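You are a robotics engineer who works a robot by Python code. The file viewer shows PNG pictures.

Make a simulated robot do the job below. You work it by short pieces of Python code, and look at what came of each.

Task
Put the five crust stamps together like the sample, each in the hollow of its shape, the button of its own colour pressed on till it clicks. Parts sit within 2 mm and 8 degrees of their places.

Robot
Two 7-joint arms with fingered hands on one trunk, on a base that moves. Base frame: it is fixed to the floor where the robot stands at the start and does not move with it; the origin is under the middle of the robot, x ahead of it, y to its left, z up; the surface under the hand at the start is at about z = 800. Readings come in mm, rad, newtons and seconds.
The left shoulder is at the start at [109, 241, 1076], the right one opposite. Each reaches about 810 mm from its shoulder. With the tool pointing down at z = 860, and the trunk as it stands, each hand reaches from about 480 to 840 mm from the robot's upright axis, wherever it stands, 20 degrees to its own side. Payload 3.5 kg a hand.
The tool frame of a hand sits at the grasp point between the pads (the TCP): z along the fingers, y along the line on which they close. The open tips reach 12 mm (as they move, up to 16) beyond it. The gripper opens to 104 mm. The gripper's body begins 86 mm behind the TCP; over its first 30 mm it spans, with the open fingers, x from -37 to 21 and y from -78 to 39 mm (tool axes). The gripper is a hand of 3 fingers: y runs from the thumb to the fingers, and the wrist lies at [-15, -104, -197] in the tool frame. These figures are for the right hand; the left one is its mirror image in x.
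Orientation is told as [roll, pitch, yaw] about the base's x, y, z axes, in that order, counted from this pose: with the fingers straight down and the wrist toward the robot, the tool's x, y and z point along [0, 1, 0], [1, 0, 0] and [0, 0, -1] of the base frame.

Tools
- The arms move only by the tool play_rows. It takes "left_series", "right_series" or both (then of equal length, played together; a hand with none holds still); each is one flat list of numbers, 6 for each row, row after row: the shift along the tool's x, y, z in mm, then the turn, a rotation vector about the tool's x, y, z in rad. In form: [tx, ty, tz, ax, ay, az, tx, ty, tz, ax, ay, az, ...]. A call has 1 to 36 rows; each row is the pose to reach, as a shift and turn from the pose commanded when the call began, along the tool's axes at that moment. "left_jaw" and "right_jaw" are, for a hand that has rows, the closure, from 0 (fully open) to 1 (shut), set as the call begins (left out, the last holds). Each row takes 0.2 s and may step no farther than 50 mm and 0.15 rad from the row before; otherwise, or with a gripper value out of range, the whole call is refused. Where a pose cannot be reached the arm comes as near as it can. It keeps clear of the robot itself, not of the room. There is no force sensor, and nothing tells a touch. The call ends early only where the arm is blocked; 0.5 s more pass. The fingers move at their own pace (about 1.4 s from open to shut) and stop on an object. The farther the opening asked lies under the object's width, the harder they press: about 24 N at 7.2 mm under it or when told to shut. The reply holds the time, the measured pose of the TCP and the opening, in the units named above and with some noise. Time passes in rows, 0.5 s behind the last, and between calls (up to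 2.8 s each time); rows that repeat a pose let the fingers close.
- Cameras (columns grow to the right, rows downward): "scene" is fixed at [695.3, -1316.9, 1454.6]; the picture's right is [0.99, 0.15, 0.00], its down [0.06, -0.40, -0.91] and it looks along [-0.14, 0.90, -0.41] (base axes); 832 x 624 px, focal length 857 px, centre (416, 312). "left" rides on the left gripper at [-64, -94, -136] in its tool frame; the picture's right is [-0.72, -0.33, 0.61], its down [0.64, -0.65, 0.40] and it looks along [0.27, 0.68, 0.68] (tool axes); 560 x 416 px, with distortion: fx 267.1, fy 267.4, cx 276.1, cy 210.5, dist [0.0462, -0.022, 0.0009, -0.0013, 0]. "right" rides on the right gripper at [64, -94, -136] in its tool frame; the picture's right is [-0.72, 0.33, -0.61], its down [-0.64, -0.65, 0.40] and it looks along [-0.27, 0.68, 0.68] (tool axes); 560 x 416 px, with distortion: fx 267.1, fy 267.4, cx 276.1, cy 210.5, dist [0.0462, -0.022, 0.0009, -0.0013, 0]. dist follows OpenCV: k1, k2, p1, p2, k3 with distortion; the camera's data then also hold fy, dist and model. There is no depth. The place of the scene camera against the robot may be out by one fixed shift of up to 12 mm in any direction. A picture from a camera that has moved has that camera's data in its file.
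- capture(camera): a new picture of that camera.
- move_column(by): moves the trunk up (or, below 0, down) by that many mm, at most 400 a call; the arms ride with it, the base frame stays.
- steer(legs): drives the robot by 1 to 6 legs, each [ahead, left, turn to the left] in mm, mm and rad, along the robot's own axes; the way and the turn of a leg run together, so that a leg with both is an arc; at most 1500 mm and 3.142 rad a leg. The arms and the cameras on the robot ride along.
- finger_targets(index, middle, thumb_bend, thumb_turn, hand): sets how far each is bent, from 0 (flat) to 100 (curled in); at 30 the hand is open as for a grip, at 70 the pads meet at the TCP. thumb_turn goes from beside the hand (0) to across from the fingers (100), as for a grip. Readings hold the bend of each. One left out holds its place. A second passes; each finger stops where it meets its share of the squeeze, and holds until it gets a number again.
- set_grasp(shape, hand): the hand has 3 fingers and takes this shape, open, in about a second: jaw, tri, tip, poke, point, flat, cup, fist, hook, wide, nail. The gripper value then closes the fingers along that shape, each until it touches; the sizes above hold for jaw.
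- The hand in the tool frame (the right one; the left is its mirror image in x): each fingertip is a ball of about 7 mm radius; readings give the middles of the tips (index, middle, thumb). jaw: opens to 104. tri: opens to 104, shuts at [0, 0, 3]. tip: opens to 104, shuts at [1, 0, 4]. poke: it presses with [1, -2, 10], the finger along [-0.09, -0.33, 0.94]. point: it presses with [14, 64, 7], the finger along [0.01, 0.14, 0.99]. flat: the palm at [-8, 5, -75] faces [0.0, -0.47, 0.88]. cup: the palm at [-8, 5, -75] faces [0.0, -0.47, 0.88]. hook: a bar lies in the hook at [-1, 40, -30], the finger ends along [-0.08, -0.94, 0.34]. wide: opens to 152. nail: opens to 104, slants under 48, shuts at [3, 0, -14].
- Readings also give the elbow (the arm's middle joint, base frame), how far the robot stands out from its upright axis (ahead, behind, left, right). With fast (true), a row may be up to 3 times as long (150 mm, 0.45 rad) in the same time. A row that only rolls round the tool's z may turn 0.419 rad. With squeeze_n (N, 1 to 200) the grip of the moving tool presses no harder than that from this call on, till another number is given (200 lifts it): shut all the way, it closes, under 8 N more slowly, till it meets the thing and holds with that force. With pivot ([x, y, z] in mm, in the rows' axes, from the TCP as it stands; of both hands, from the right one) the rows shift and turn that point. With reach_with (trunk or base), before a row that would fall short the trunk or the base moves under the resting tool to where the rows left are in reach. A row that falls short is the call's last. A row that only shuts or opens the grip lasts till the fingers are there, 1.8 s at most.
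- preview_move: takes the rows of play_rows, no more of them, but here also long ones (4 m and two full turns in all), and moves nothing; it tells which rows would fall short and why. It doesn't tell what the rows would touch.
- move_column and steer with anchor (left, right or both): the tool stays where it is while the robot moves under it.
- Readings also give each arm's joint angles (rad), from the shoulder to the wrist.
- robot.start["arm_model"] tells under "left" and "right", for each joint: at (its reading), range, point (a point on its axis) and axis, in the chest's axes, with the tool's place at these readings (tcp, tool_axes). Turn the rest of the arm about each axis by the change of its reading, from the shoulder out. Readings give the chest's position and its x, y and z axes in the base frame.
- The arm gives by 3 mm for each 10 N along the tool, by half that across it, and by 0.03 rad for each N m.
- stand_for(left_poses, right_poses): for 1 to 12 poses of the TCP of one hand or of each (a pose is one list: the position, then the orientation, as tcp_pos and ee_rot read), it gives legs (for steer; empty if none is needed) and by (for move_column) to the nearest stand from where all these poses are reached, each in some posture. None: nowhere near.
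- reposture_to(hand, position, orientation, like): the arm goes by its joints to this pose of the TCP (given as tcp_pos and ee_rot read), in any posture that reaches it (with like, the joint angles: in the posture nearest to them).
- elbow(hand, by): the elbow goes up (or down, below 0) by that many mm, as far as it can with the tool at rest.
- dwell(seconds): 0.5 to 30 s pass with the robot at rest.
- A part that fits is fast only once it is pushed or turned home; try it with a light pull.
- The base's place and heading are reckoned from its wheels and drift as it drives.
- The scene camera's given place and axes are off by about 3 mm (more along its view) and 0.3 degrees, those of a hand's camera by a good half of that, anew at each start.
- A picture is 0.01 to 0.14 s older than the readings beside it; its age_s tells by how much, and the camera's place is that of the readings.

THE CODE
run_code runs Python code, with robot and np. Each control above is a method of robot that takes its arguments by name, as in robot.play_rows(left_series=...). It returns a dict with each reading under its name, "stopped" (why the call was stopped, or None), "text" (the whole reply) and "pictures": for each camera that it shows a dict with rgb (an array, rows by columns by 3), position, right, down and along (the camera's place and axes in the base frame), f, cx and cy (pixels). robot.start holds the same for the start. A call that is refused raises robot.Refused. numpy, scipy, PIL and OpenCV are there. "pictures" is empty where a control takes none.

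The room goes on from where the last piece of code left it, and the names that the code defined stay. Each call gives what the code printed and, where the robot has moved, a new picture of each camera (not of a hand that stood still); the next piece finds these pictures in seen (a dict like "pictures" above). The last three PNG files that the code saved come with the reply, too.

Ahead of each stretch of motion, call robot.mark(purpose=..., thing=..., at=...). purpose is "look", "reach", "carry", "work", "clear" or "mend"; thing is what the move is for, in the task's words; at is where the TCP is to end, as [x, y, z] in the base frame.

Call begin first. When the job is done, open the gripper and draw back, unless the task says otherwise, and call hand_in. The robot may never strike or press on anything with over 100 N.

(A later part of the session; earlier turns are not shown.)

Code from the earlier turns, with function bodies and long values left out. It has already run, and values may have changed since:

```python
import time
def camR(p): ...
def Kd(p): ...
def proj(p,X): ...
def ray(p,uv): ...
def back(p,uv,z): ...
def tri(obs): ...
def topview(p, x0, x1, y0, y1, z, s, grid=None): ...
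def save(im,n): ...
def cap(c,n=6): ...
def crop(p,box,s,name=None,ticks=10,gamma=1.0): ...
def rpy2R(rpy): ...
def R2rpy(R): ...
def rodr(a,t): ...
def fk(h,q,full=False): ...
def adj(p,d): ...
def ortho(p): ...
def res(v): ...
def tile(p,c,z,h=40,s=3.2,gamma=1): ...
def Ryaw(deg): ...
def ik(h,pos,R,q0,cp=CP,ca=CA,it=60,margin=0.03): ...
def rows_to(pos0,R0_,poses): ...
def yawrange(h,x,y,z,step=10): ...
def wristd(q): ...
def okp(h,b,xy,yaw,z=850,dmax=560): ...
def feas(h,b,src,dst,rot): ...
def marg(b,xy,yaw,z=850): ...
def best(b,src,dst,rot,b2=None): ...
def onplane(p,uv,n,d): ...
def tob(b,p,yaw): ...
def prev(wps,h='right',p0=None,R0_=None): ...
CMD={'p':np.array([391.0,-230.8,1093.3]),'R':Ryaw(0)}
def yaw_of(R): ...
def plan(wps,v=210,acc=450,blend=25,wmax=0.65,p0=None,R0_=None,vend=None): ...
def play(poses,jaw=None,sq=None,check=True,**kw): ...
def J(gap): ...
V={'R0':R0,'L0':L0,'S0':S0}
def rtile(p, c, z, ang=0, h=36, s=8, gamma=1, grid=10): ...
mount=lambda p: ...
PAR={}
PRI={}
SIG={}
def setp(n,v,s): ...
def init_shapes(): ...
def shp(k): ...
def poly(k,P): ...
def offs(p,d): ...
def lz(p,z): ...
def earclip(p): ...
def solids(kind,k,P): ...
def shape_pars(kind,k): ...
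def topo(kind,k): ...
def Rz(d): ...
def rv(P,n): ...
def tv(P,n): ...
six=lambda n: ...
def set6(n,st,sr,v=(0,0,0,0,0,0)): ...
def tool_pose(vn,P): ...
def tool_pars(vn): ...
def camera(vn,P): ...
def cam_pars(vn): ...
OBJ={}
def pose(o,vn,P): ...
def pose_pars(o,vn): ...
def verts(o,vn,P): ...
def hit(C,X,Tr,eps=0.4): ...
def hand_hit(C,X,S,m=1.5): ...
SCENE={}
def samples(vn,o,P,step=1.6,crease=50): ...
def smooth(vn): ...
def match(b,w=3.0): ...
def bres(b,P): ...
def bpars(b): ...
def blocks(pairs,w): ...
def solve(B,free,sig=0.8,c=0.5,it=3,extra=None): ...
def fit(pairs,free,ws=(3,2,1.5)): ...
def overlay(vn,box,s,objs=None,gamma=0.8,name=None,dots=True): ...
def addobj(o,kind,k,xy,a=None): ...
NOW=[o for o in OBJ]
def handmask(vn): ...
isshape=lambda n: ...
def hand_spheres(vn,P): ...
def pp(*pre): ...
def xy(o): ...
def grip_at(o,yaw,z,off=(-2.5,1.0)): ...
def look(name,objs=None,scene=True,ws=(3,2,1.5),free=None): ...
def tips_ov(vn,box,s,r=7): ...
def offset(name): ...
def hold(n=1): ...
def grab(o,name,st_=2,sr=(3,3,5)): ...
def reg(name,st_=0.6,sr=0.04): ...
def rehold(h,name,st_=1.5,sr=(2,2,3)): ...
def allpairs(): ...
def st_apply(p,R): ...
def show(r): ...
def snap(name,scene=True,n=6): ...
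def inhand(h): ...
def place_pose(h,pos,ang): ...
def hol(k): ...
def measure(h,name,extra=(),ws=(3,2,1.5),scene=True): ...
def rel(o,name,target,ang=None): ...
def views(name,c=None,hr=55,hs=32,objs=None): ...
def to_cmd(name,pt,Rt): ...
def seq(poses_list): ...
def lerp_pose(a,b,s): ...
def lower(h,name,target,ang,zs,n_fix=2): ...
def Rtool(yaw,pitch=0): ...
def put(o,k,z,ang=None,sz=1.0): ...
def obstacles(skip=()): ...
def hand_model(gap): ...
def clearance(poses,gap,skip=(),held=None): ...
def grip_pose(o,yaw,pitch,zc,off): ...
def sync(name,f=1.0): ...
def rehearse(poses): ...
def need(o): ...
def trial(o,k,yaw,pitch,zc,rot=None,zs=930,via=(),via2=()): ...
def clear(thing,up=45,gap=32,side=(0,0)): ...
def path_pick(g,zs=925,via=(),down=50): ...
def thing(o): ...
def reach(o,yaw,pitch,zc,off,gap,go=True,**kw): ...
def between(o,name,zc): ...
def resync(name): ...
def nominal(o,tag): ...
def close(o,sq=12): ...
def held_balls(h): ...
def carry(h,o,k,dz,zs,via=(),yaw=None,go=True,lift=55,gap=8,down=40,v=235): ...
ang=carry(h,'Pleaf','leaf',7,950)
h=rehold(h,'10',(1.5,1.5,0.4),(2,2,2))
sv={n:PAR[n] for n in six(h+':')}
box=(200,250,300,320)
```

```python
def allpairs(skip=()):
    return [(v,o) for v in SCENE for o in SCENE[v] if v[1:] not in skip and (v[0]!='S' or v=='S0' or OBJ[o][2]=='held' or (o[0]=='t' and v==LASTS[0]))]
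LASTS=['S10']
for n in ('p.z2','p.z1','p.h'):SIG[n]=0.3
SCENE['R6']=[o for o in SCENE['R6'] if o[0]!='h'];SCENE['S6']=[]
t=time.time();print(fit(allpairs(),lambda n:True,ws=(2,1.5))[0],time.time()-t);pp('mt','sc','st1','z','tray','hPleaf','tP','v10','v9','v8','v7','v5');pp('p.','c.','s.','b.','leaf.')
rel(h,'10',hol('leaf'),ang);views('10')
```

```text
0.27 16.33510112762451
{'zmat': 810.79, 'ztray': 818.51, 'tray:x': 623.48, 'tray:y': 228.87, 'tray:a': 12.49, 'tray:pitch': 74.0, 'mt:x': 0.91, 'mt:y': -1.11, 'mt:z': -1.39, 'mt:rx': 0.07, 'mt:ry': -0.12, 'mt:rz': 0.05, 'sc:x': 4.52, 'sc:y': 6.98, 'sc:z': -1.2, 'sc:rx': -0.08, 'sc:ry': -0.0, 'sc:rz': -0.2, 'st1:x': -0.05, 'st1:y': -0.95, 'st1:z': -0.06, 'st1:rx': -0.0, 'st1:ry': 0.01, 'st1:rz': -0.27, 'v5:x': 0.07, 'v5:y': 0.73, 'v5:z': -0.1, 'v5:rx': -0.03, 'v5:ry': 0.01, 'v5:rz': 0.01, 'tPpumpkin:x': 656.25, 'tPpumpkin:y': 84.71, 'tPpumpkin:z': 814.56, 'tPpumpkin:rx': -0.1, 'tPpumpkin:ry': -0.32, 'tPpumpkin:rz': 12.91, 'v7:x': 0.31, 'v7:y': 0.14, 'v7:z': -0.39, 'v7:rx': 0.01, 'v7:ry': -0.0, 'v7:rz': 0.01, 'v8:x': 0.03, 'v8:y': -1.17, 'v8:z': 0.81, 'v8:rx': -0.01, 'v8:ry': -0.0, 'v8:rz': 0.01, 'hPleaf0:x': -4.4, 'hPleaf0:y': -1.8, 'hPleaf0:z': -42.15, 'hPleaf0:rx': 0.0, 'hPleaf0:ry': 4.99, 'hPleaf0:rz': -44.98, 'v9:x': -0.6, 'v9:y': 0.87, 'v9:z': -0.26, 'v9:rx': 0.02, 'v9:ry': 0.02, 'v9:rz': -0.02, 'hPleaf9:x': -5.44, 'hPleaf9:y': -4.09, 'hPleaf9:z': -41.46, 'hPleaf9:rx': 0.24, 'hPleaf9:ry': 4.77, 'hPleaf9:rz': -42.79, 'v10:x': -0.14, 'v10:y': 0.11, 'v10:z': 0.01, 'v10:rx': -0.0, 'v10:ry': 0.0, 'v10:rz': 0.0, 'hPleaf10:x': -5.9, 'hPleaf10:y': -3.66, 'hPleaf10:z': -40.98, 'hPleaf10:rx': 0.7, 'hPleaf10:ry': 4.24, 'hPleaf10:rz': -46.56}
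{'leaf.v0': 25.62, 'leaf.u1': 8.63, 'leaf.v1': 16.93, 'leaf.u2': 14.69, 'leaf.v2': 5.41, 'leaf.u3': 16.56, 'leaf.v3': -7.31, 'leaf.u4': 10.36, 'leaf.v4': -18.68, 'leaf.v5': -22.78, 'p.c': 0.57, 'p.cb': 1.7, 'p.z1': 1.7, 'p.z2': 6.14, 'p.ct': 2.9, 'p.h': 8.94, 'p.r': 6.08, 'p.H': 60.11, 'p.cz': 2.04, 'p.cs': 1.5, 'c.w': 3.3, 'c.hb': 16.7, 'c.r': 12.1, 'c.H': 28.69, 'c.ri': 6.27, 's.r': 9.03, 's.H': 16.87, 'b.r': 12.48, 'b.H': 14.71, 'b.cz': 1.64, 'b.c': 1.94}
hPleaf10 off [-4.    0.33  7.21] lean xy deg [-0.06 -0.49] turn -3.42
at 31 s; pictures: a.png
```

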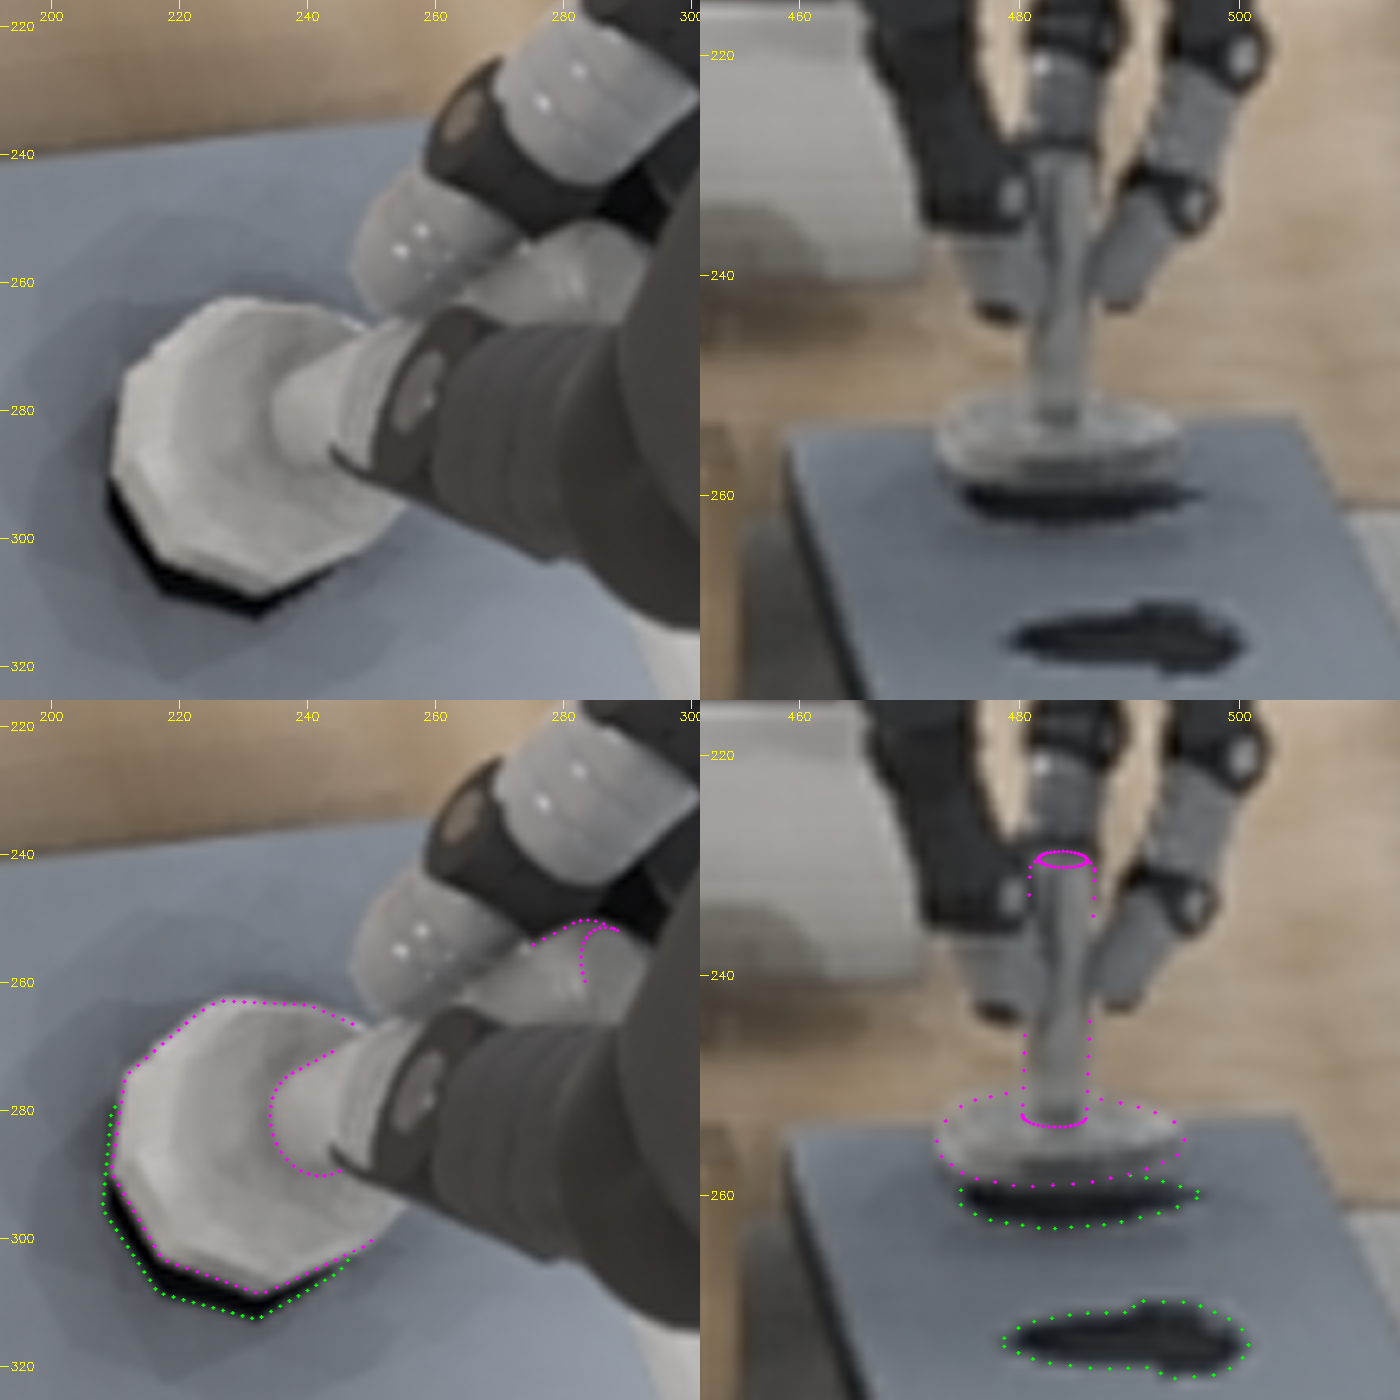

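```python
for n in ('p.z2','p.z1','p.h'):PRI[n]=PAR[n]
PAR[h+':rz']-=0.5
robot.mark(purpose='carry',thing='leaf plunger',at=(hol('leaf')+[0,0,37]).round(1).tolist())
r=play(lower(h,'10',hol('leaf'),ang,[6,4,2,0,-2,-3.5,-4.5]))
```

```text
t 32.5 stopped None tcp [592.  376.9 859. ] err [-1.3 -0.6  3.7] rot err [ 0.42 -0.29  0.06] gap 1.0 tips [[5.9, 2.3, 2.7], [-10.8, 5.2, 4.2], [-0.3, -11.5, 2.5]] q [1.922, 0.346, -1.833, 1.381, 1.325, -0.716, 0.572]
at 33 s; pictures: scene, right
```

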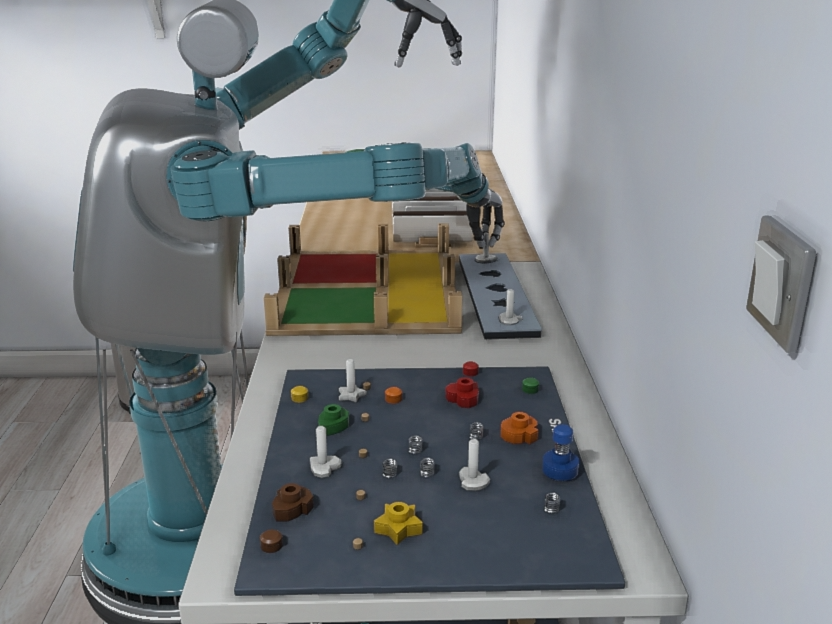

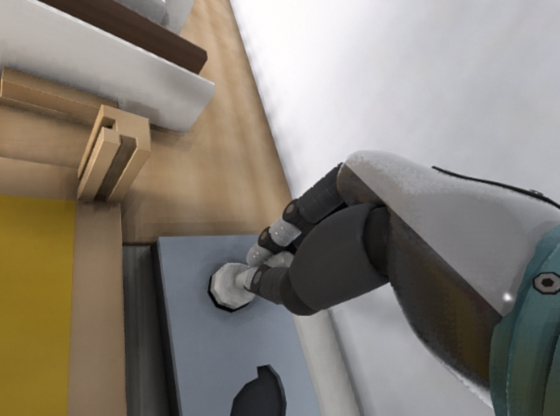

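```python
def seated(h,name,k,ang,dz=0,drop=()):
    look(name,objs=[o for o in NOW if o!='H'+k])
    for c in 'RS': SCENE[c+name]=[o for o in SCENE[c+name] if o!='H'+k and o not in drop]
    h=rehold(h,name,(1.5,1.5,1.5),(2,2,3));measure(h,name);rel(h,name,hol(k)+[0,0,dz],ang);views(name);return h
h=seated(h,'11','leaf',ang)
```

```text
fit 0.22 tool [589.9 379.  859.3] minus cmd [-3.4  1.5  4.1] rpy [-0.6  -4.79 59.49]
{'v11:x': -0.2, 'v11:y': 0.18, 'v11:z': -0.5, 'v11:rx': 0.0, 'v11:ry': 0.01, 'v11:rz': -0.0}
{'hPleaf11:x': -5.79, 'hPleaf11:y': -3.68, 'hPleaf11:z': -39.87, 'hPleaf11:rx': 0.41, 'hPleaf11:ry': 3.28, 'hPleaf11:rz': -45.31}
fit 0.3 sd [0.27, 0.21, 0.55, 0.43, 0.5, 1.11]
hPleaf11 off [0.8  1.48 0.57] lean xy deg [-0.93 -1.2 ] turn 1.58
at 33 s; pictures: a.png
```

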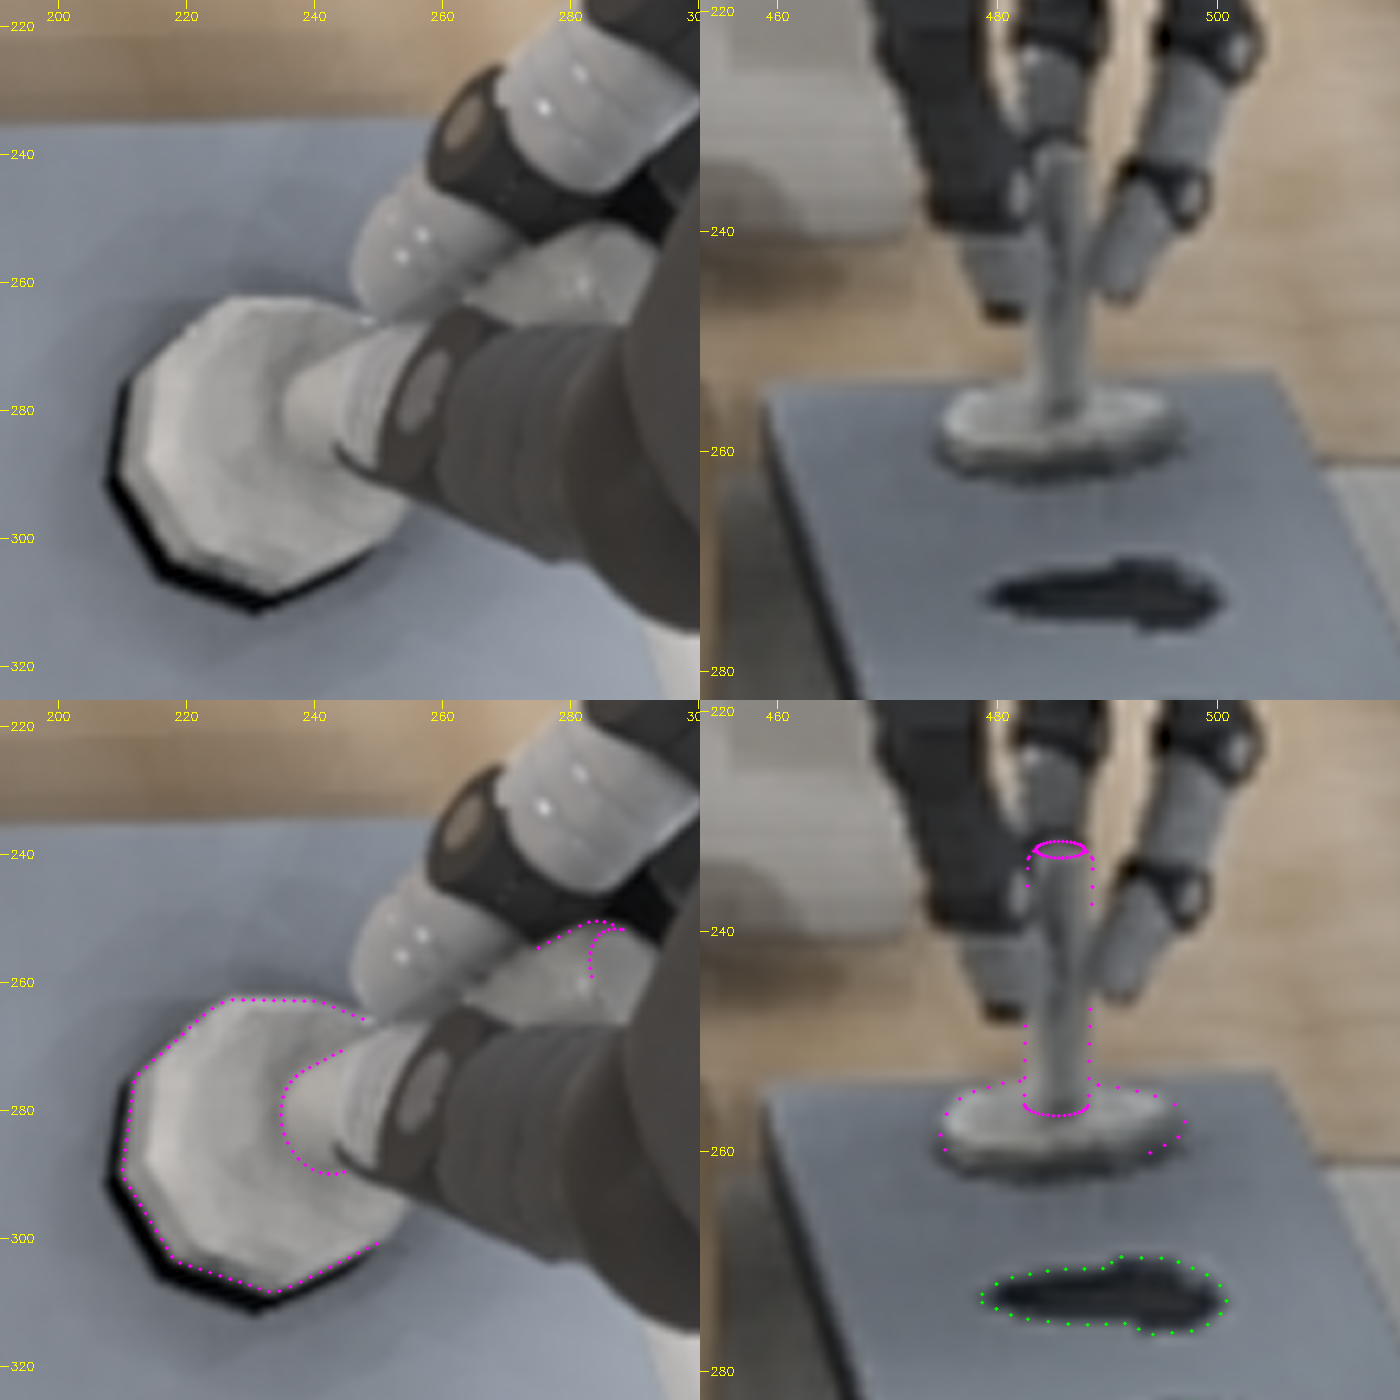

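```python
SCENE['R11'].append('Hleaf')
for z0 in (-40.0,-40.6,-41.2):
    setp(h+':z',z0,0.15);measure(h,'11',ws=(2,1.5,1.5));rel(h,'11',hol('leaf'),ang)
setp(h+':z',-40.6,0.15);measure(h,'11',ws=(2,1.5,1.5));print(offset('11')[0],offset('10')[0]);views('11',hr=35,hs=22,c=hol('leaf')+[0,0,8])
```

```text
{'hPleaf11:x': -5.76, 'hPleaf11:y': -3.7, 'hPleaf11:z': -40.0, 'hPleaf11:rx': 0.49, 'hPleaf11:ry': 3.39, 'hPleaf11:rz': -45.29}
fit 0.3 sd [0.18, 0.16, 0.14, 0.42, 0.48, 1.1]
hPleaf11 off [0.52 1.54 0.76] lean xy deg [-0.81 -1.15] turn 1.6
{'hPleaf11:x': -5.58, 'hPleaf11:y': -3.86, 'hPleaf11:z': -40.58, 'hPleaf11:rx': 0.59, 'hPleaf11:ry': 3.63, 'hPleaf11:rz': -45.31}
fit 0.3 sd [0.18, 0.16, 0.14, 0.43, 0.5, 1.12]
hPleaf11 off [0.68 1.64 0.32] lean xy deg [-0.59 -0.99] turn 1.59
{'hPleaf11:x': -5.46, 'hPleaf11:y': -4.01, 'hPleaf11:z': -41.16, 'hPleaf11:rx': 0.78, 'hPleaf11:ry': 4.03, 'hPleaf11:rz': -45.41}
fit 0.28 sd [0.19, 0.16, 0.15, 0.46, 0.52, 1.13]
hPleaf11 off [ 0.81  1.7  -0.13] lean xy deg [-0.23 -0.74] turn 1.5
{'hPleaf11:x': -5.59, 'hPleaf11:y': -3.85, 'hPleaf11:z': -40.58, 'hPleaf11:rx': 0.61, 'hPleaf11:ry': 3.66, 'hPleaf11:rz': -45.3}
fit 0.3 sd [0.18, 0.16, 0.14, 0.44, 0.5, 1.12]
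[-3.71452718  1.51927066  4.42062512] [-3.96538368e+00  3.92900863e-01 -2.30225864e-03]
at 33 s; pictures: a.png
```

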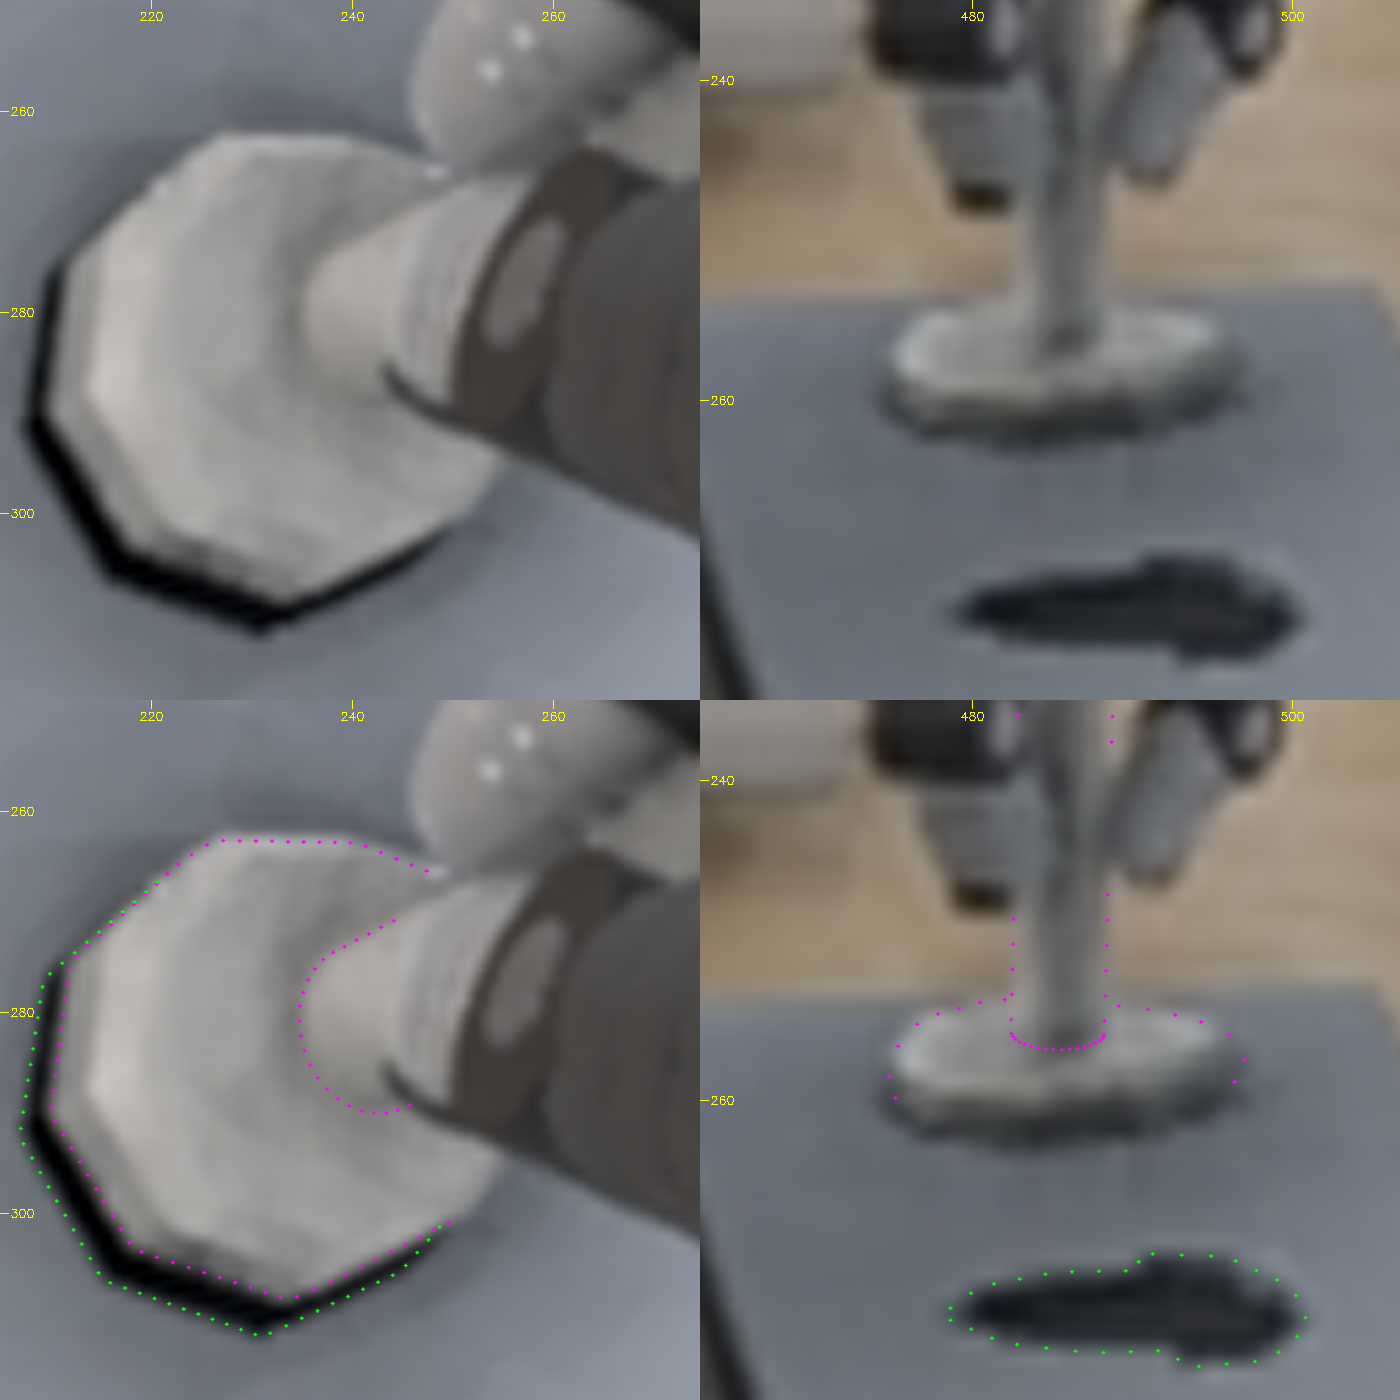

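```python
def nudge(rows,about):
    """rows of (dx,dy,dz,dturn) from the commanded pose, turning about the upright through 'about'"""
    out=[]
    for dx,dy,dz,da in rows:
        Rr=Rz(da);out.append((Rr@(CMD['p']-about)+about+[dx,dy,dz],Rr@CMD['R']))
    return out
robot.mark(purpose='mend',thing='leaf plunger',at=(hol('leaf')+[0,0,37]).round(1).tolist())
ab=CMD['p']+CMD['R']@inhand(h)[0]
r=play(nudge([(0,0,3,0),(-0.4,-0.8,4.5,-0.7),(-0.8,-1.7,4,-1.5),(-0.8,-1.7,2.5,-1.5),(-0.8,-1.7,1,-1.5),(-0.8,-1.7,-0.3,-1.5)],ab))
```

```text
t 34.0 stopped None tcp [592.  376.2 856.8] err [-0.6  0.3  1.8] rot err [0.29 0.04 0.14] gap 0.0 tips [[6.2, 2.1, 3.3], [-10.8, 5.2, 4.2], [-0.3, -11.5, 2.5]] q [1.92, 0.349, -1.833, 1.391, 1.306, -0.726, 0.611]
at 34 s; pictures: scene
```

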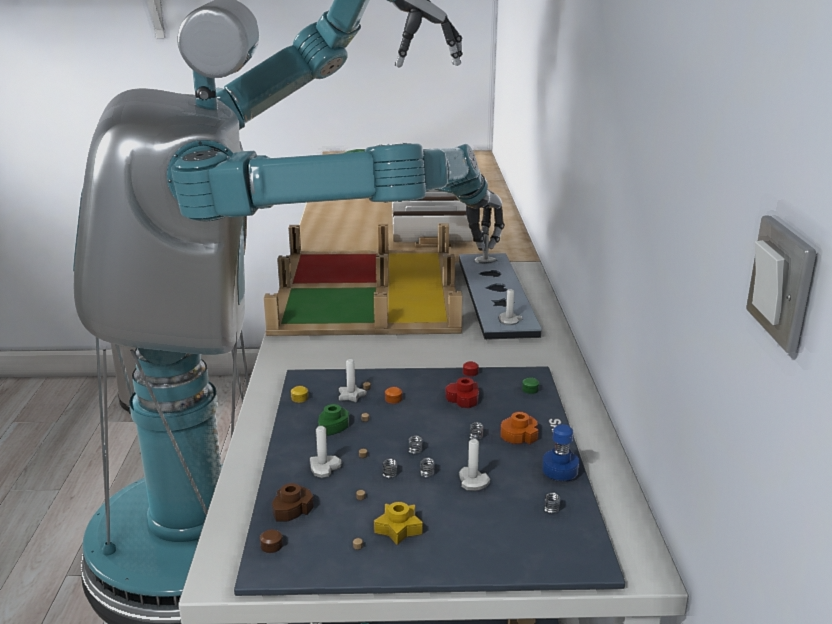

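```python
h=seated(h,'12','leaf',ang);print(offset('12')[0])
```

```text
fit 0.24 tool [589.8 377.2 856.1] minus cmd [-2.8  1.3  1.2] rpy [-0.46 -4.34 58.25]
{'v12:x': -1.42, 'v12:y': 1.38, 'v12:z': -1.53, 'v12:rx': 0.01, 'v12:ry': 0.01, 'v12:rz': -0.01}
{'hPleaf12:x': -5.8, 'hPleaf12:y': -3.77, 'hPleaf12:z': -40.57, 'hPleaf12:rx': 0.85, 'hPleaf12:ry': 3.65, 'hPleaf12:rz': -47.28}
fit 0.29 sd [0.41, 0.36, 0.57, 0.5, 0.54, 1.76]
hPleaf12 off [ 0.25 -0.67 -3.09] lean xy deg [-0.04 -0.8 ] turn -1.61
[-2.94418943  1.26560189  1.31659969]
at 34 s; pictures: a.png
```

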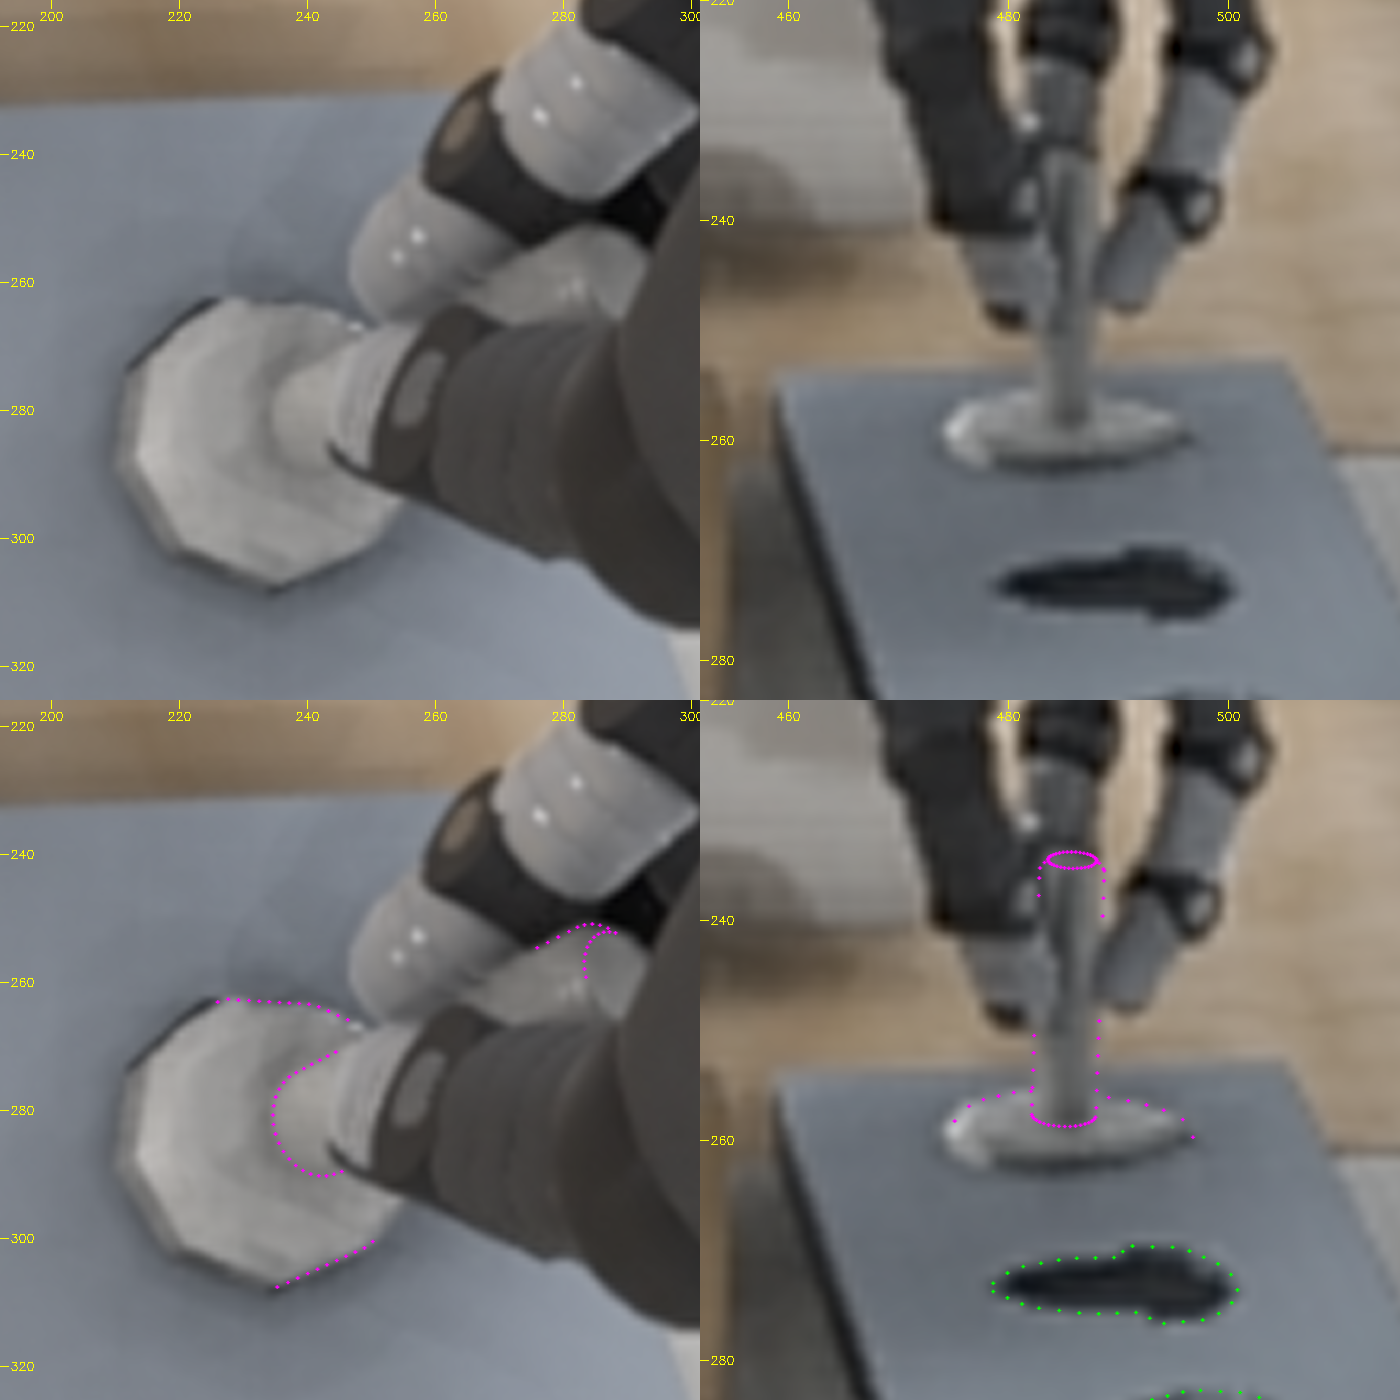

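```python
TRK=[(np.array([507,-269,-45.]),np.array([0.1,0.05,-0.2])),(np.array([590,378,56.]),np.array([-3.7,0.7,0])),(np.array([657,85,-86.]),np.array([-2.3,-1.1,-0.35]))]
def learn(name):
    c=V['R'+name]['cmd'];d=offset(name)[0];print('offset',d.round(1),'predicted',predict(c[0],c[1]).round(1));TRK.append((np.r_[c[0][:2],yaw_of(c[1])],d))
def predict(p,R):
    X=np.array([t[0] for t in TRK]);Y=np.array([t[1] for t in TRK]);x=np.r_[p[:2],yaw_of(R)][None]
    def K(A,B):
        a=(A-[580,-50,0])/[400,400,120];b_=(B-[580,-50,0])/[400,400,120];d=(A[:,None]-B[None])/[220,220,60]
        return 9+3*a@b_.T+0.5*np.exp(-0.5*(d**2).sum(-1))
    return (K(x,X)@np.linalg.solve(K(X,X)+0.4*np.eye(len(X)),Y))[0]
def aim(g): return g[0]-predict(*g),g[1]
def reach(o,yaw,pitch,zc,off,gap,go=True,above=0,**kw):
    g=grip_pose(o,yaw,pitch,zc,off);ga=aim((g[0]+[0,0,above],g[1]));ps=path_pick(ga,down=max(50-above,25),**kw);c=clearance(ps,gap);print(len(ps),c)
    if not go: print(rehearse(ps));return
    assert c[0][1]>=3
    robot.mark(purpose='reach',thing=thing(o),at=g[0].round(1).tolist());return play(ps,jaw=J(gap))
_pp=place_pose
def carry(h,o,k,dz,zs,via=(),yaw=None,go=True,lift=55,gap=8,down=40,v=235,at=None):
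    ang=PAR['tray:a'];a0=np.degrees(np.arctan2(*(CMD['R']@inhand(h)[1])[1::-1,0]))
    if OBJ[h][0] in 'PC':
        if k=='star': ang=ang+72*np.round(((a0+(0 if yaw is None else yaw-yaw_of(CMD['R']))-ang))/72)
    else: ang=a0+yaw-yaw_of(CMD['R'])
    g=aim(place_pose(h,(hol(k) if at is None else np.r_[at[:2],PAR['ztray']])+[0,0,dz],ang));a=(CMD['p'],CMD['R']);vv=g[0]-a[0];vv[2]=0;vv/=np.linalg.norm(vv)
    vi=list(via);v1=vv if not vi else np.r_[np.array(vi[0][0][:2])-a[0][:2],0];v1=v1/np.linalg.norm(v1);v2=vv if not vi else np.r_[g[0][:2]-np.array(vi[-1][0][:2]),0];v2=v2/np.linalg.norm(v2)
    w=[(a[0]+[0,0,lift],a[1]),(np.r_[a[0][:2]+35*v1[:2],zs],lerp_pose(a,g,0.03)[1])]+vi+[(np.r_[g[0][:2]-40*v2[:2],zs],lerp_pose(a,g,0.97)[1]),(g[0]+[0,0,down],g[1]),g]
    ps=plan(w,v=v,acc=300,blend=28);c=clearance(ps,gap,held=held_balls(h));print(len(ps),'place yaw',round(yaw_of(g[1])),c)
    if not go: print(rehearse(ps));return ang
    robot.mark(purpose='carry',thing=thing(o),at=(g[0]-[0,0,8]).round(1).tolist());play(ps);return ang
put('Pleaf','leaf',-4)
r=clear('leaf plunger',up=48)
```

```text
t 36.4 stopped None tcp [590.5 375.  903.9] err [-2.1 -0.9  0.9] rot err [0.19 0.1  0.14] gap 32.9 tips [[6.0, 22.8, 3.7], [-10.9, 23.0, 3.5], [0.2, -24.2, 2.9]] q [2.0, 0.356, -1.803, 1.396, 1.401, -0.792, 0.56]
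at 36 s; pictures: scene, right
```

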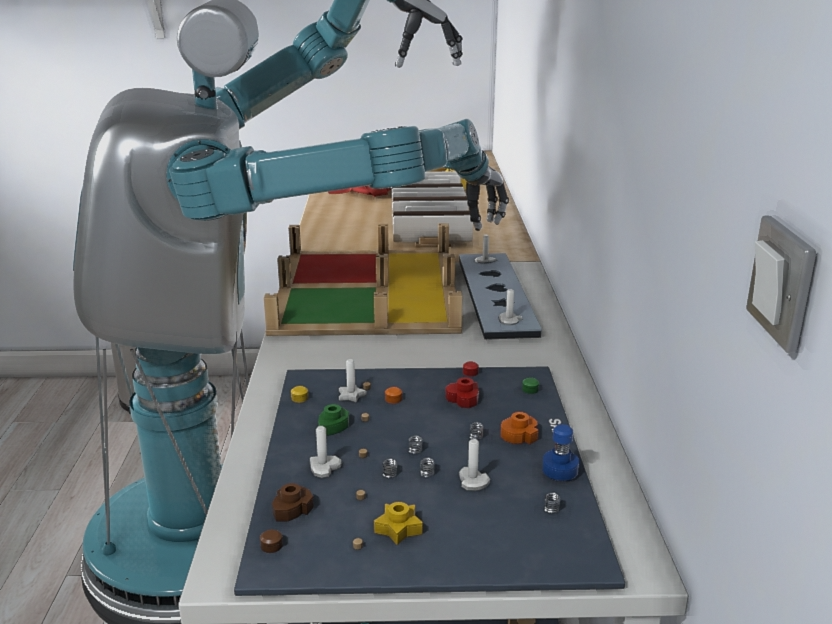

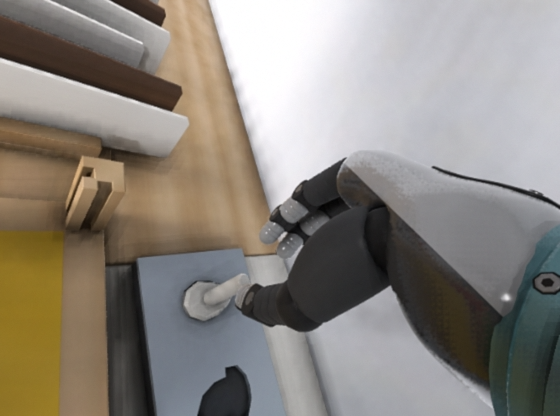

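```python
def placed(o,name,k,dz=0):
    look(name,objs=[x for x in NOW if x!=o]);measure(o,name);rel(o,name,hol(k)+[0,0,dz],PAR['tray:a']);views(name,hol(k)+[0,0,25+dz]);LASTS[0]='S'+name;learn(name)
placed('tPleaf','13','leaf')
for y in (-45,-30,-15): print('acorn',y,round(y+need('Pacorn')),trial('Pacorn','acorn',y,-5,39));reach('Pacorn',y,-5,39,(-1.8,-1.0),32,go=False,above=20)
```

```text
fit 0.19 tool [589.5 377.1 903.3] minus cmd [-3.1  1.2  0.4] rpy [-0.4  -4.19 58.26]
{'v13:x': -0.87, 'v13:y': 0.19, 'v13:z': -0.79, 'v13:rx': 0.01, 'v13:ry': 0.01, 'v13:rz': -0.01}
{'tPleaf:x': 591.81, 'tPleaf:y': 372.66, 'tPleaf:z': 814.87, 'tPleaf:rx': 0.04, 'tPleaf:ry': 0.03, 'tPleaf:rz': 10.55}
fit 0.34 sd [0.34, 0.24, 0.46, 0.29, 0.42, 1.13]
tPleaf off [ 0.33 -0.71 -3.63] lean xy deg [ 0.03 -0.04] turn -1.94
offset [-3.2  1.2  0.6] predicted [-3.6  0.6 -0. ]
acorn -45 21 every row is in reach
21 [('Pacorn', 9), ('tPleaf', 22), ('frame', 33), ('tPpumpkin', 44)]
every row is in reach
acorn -30 36 every row is in reach
21 [('Pacorn', 9), ('tPleaf', 22), ('frame', 33), ('tPpumpkin', 44)]
every row is in reach
acorn -15 51 every row is in reach
21 [('Pacorn', 9), ('tPleaf', 22), ('frame', 33), ('S3', 43)]
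every row is in reach
at 36 s; pictures: scene, a.png
```

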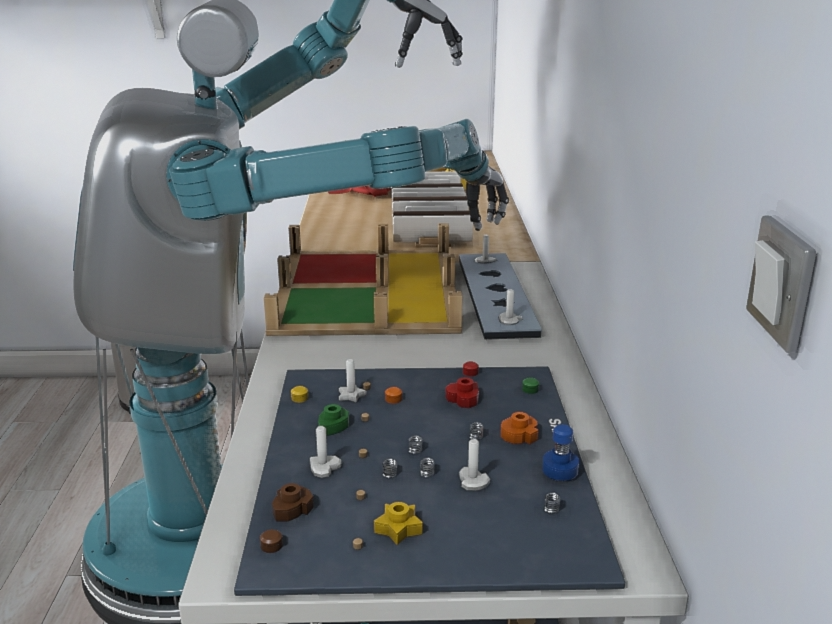

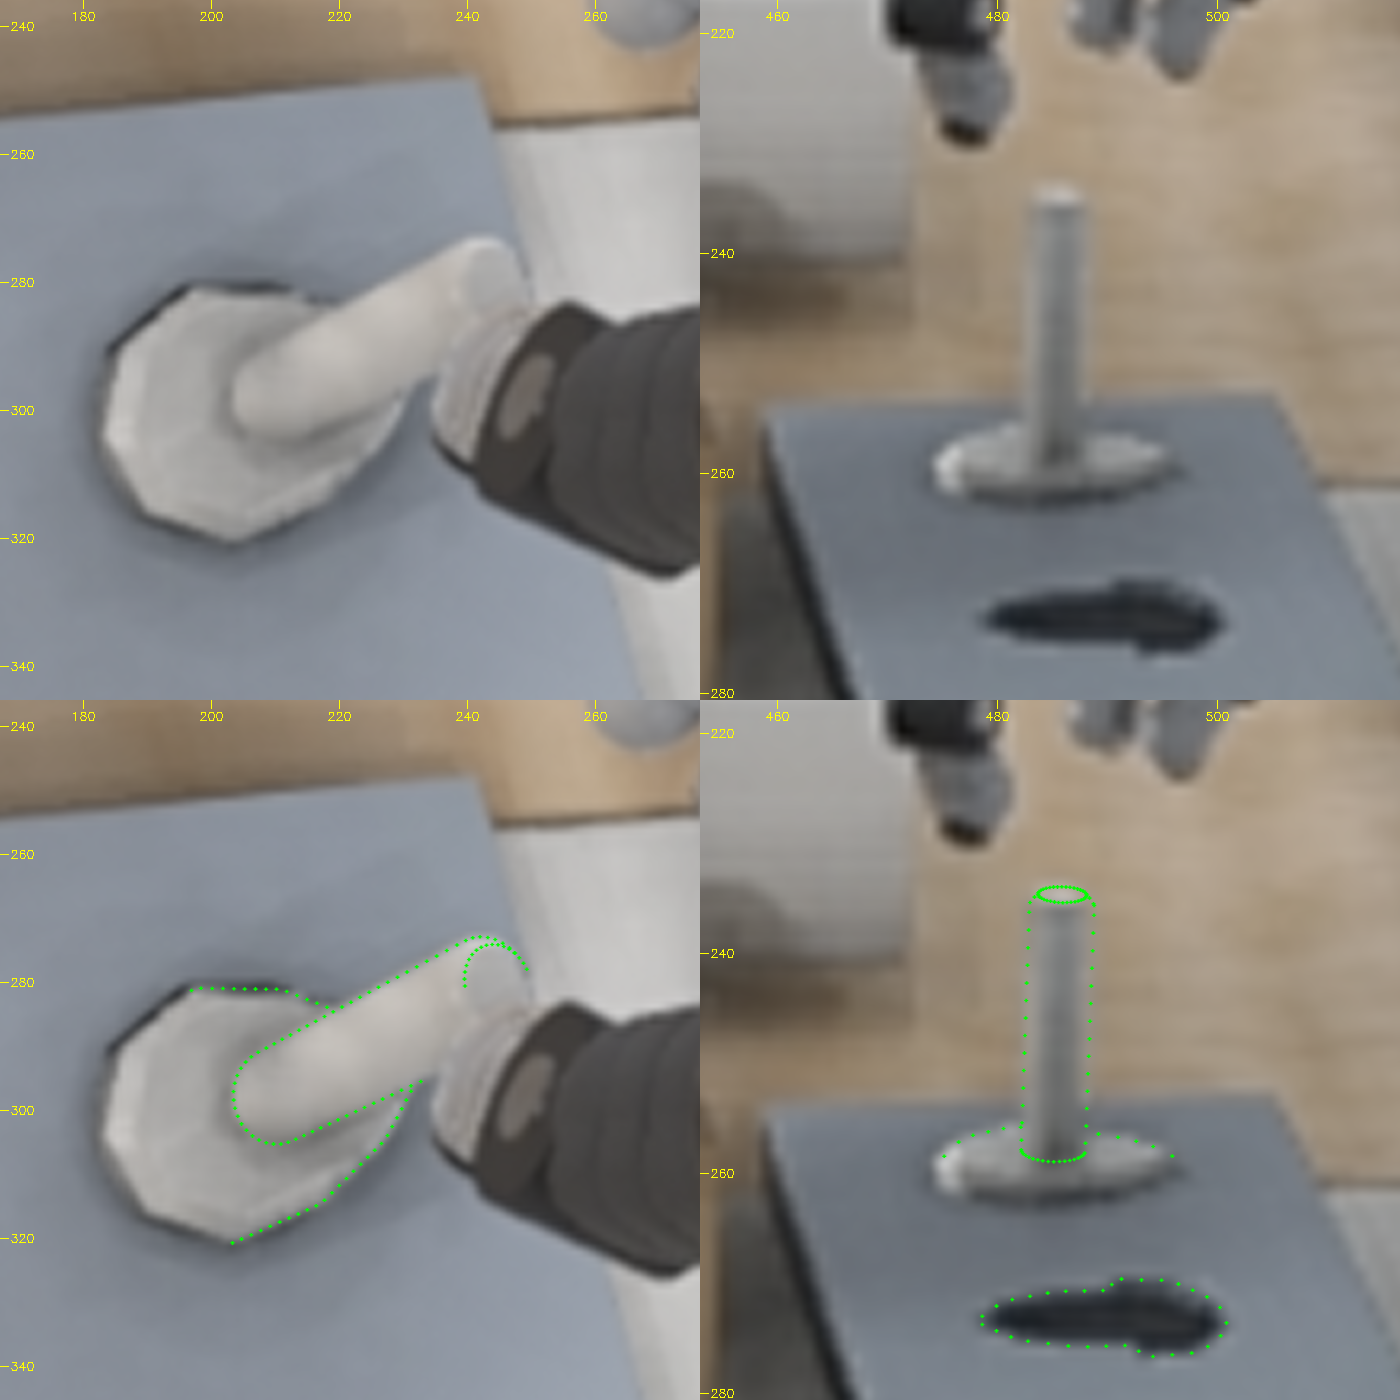

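```python
r=reach('Pacorn',-35,-5,39,(-1.8,-1.0),32,above=20)
```

```text
21 [('Pacorn', 9), ('tPleaf', 22), ('frame', 33), ('tPpumpkin', 44)]
t 41.1 stopped None tcp [ 632.9 -401.8  873.1] err [-3.5 -1.5 -0.3] rot err [0.06 0.19 0.12] gap 32.9 tips [[6.0, 22.8, 3.7], [-10.9, 23.0, 3.5], [0.2, -24.2, 2.9]] q [2.351, 1.847, -1.984, 1.48, 0.939, -1.098, 0.761]
at 41 s; pictures: scene, right
```

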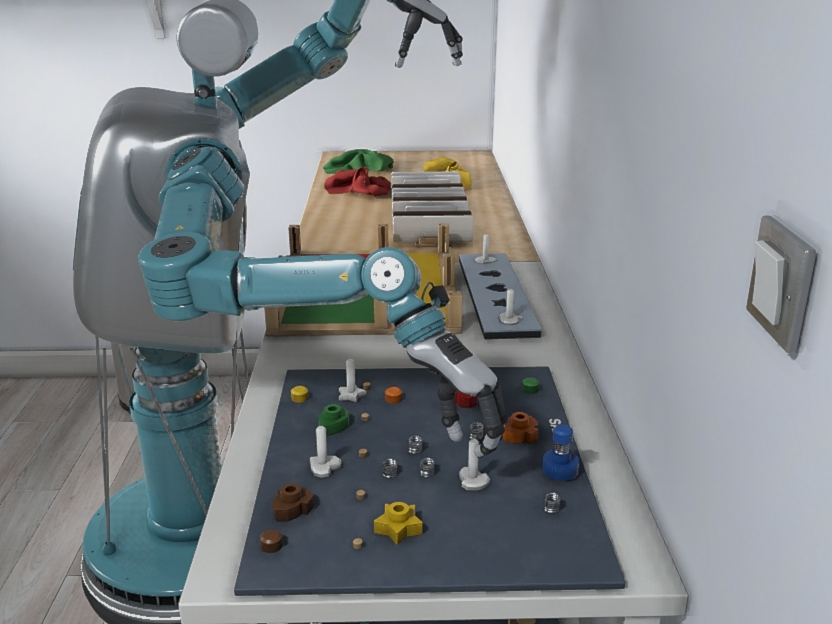

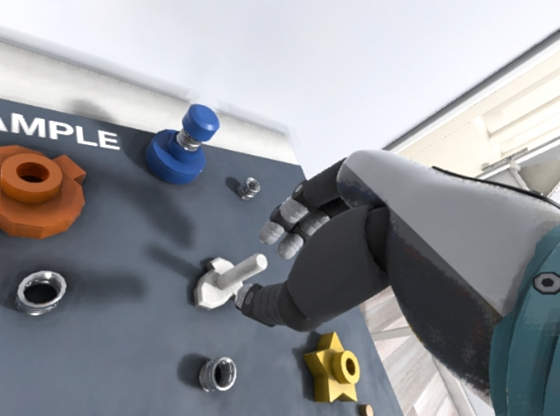

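```python
CNT=[13]
def nxt(): CNT[0]+=1;return str(CNT[0])
def grasp(o,yaw,pitch,zc,off,sq,gaprange):
    name=nxt();look(name);learn(name);x0=xy(o)
    fit([(v,o) for v in SCENE if o in SCENE[v] and (v[0]!='S' or v=='S0')],lambda n:n.startswith(o+':'),(2,1.5));print('moved',(xy(o)-x0).round(2));pp(o+':')
    g=grip_pose(o,yaw,pitch,zc,off);d=offset(name)[0];assert np.linalg.norm((g[0]-d-CMD['p'])[:2])<6
    gc=(g[0]-d,g[1]);robot.mark(purpose='reach',thing=thing(o),at=g[0].round(1).tolist())
    play(plan([gc],v=70,acc=160))
    r=play(hold(1),jaw=1,sq=sq,check=False);NOW.remove(o)
    sv=CMD['p'];CMD['p']=g[0];h=nominal(o,'0');CMD['p']=sv
    assert gaprange[0]<r['right_finger_gap']<gaprange[1];return h
def ingrip(h,sp=(1.5,1.5,0.6),sr=(2,2,2)):
    name=nxt();look(name);h=rehold(h,name,sp,sr);measure(h,name);views(name);return h
h=grasp('Pacorn',-35,-5,39,(-1.8,-1.0),8,(1,12))
h=ingrip(h)
```

```text
fit 0.32 tool [ 633.2 -402.   874.4] minus cmd [-3.2 -1.7  1. ] rpy [ -0.34  -4.96 -34.82]
{'v14:x': 0.96, 'v14:y': 0.63, 'v14:z': 0.46, 'v14:rx': 0.02, 'v14:ry': -0.01, 'v14:rz': -0.0}
offset [-3.2 -1.7  1. ] predicted [ 0.3 -0.1 -0.2]
moved [-0.01  0.  ]
{'Pacorn:x': 635.06, 'Pacorn:y': -401.46, 'Pacorn:a': -53.54}
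t 42.3 stopped None tcp [ 638.4 -398.1  850.9] err [-1.5  0.6 -1.3] rot err [0.06 0.19 0.12] gap 32.9 tips [[6.0, 22.8, 3.7], [-10.9, 23.0, 3.5], [0.2, -24.2, 2.9]] q [2.323, 1.824, -2.051, 1.457, 0.939, -1.019, 0.819]
t 44.1 stopped None tcp [ 638.3 -398.1  851. ] err [-1.6  0.6 -1.2] rot err [0.06 0.19 0.12] gap 3.0 tips [[5.4, 7.5, 4.7], [-10.2, 8.1, 3.2], [1.3, -10.9, 2.7]] q [2.323, 1.826, -2.051, 1.457, 0.939, -1.019, 0.817]
fit 0.33 tool [ 638.3 -399.5  852.4] minus cmd [-1.5 -0.8  0.3] rpy [ -0.22  -4.96 -34.79]
{'v15:x': 0.8, 'v15:y': 0.51, 'v15:z': 1.04, 'v15:rx': -0.02, 'v15:ry': 0.01, 'v15:rz': 0.05}
{'hPacorn15:x': -4.32, 'hPacorn15:y': -2.93, 'hPacorn15:z': -41.39, 'hPacorn15:rx': 0.62, 'hPacorn15:ry': 4.51, 'hPacorn15:rz': -20.51}
fit 0.33 sd [0.17, 0.14, 0.18, 0.26, 0.3, 0.77]
at 44 s; pictures: scene, right, a.png
```

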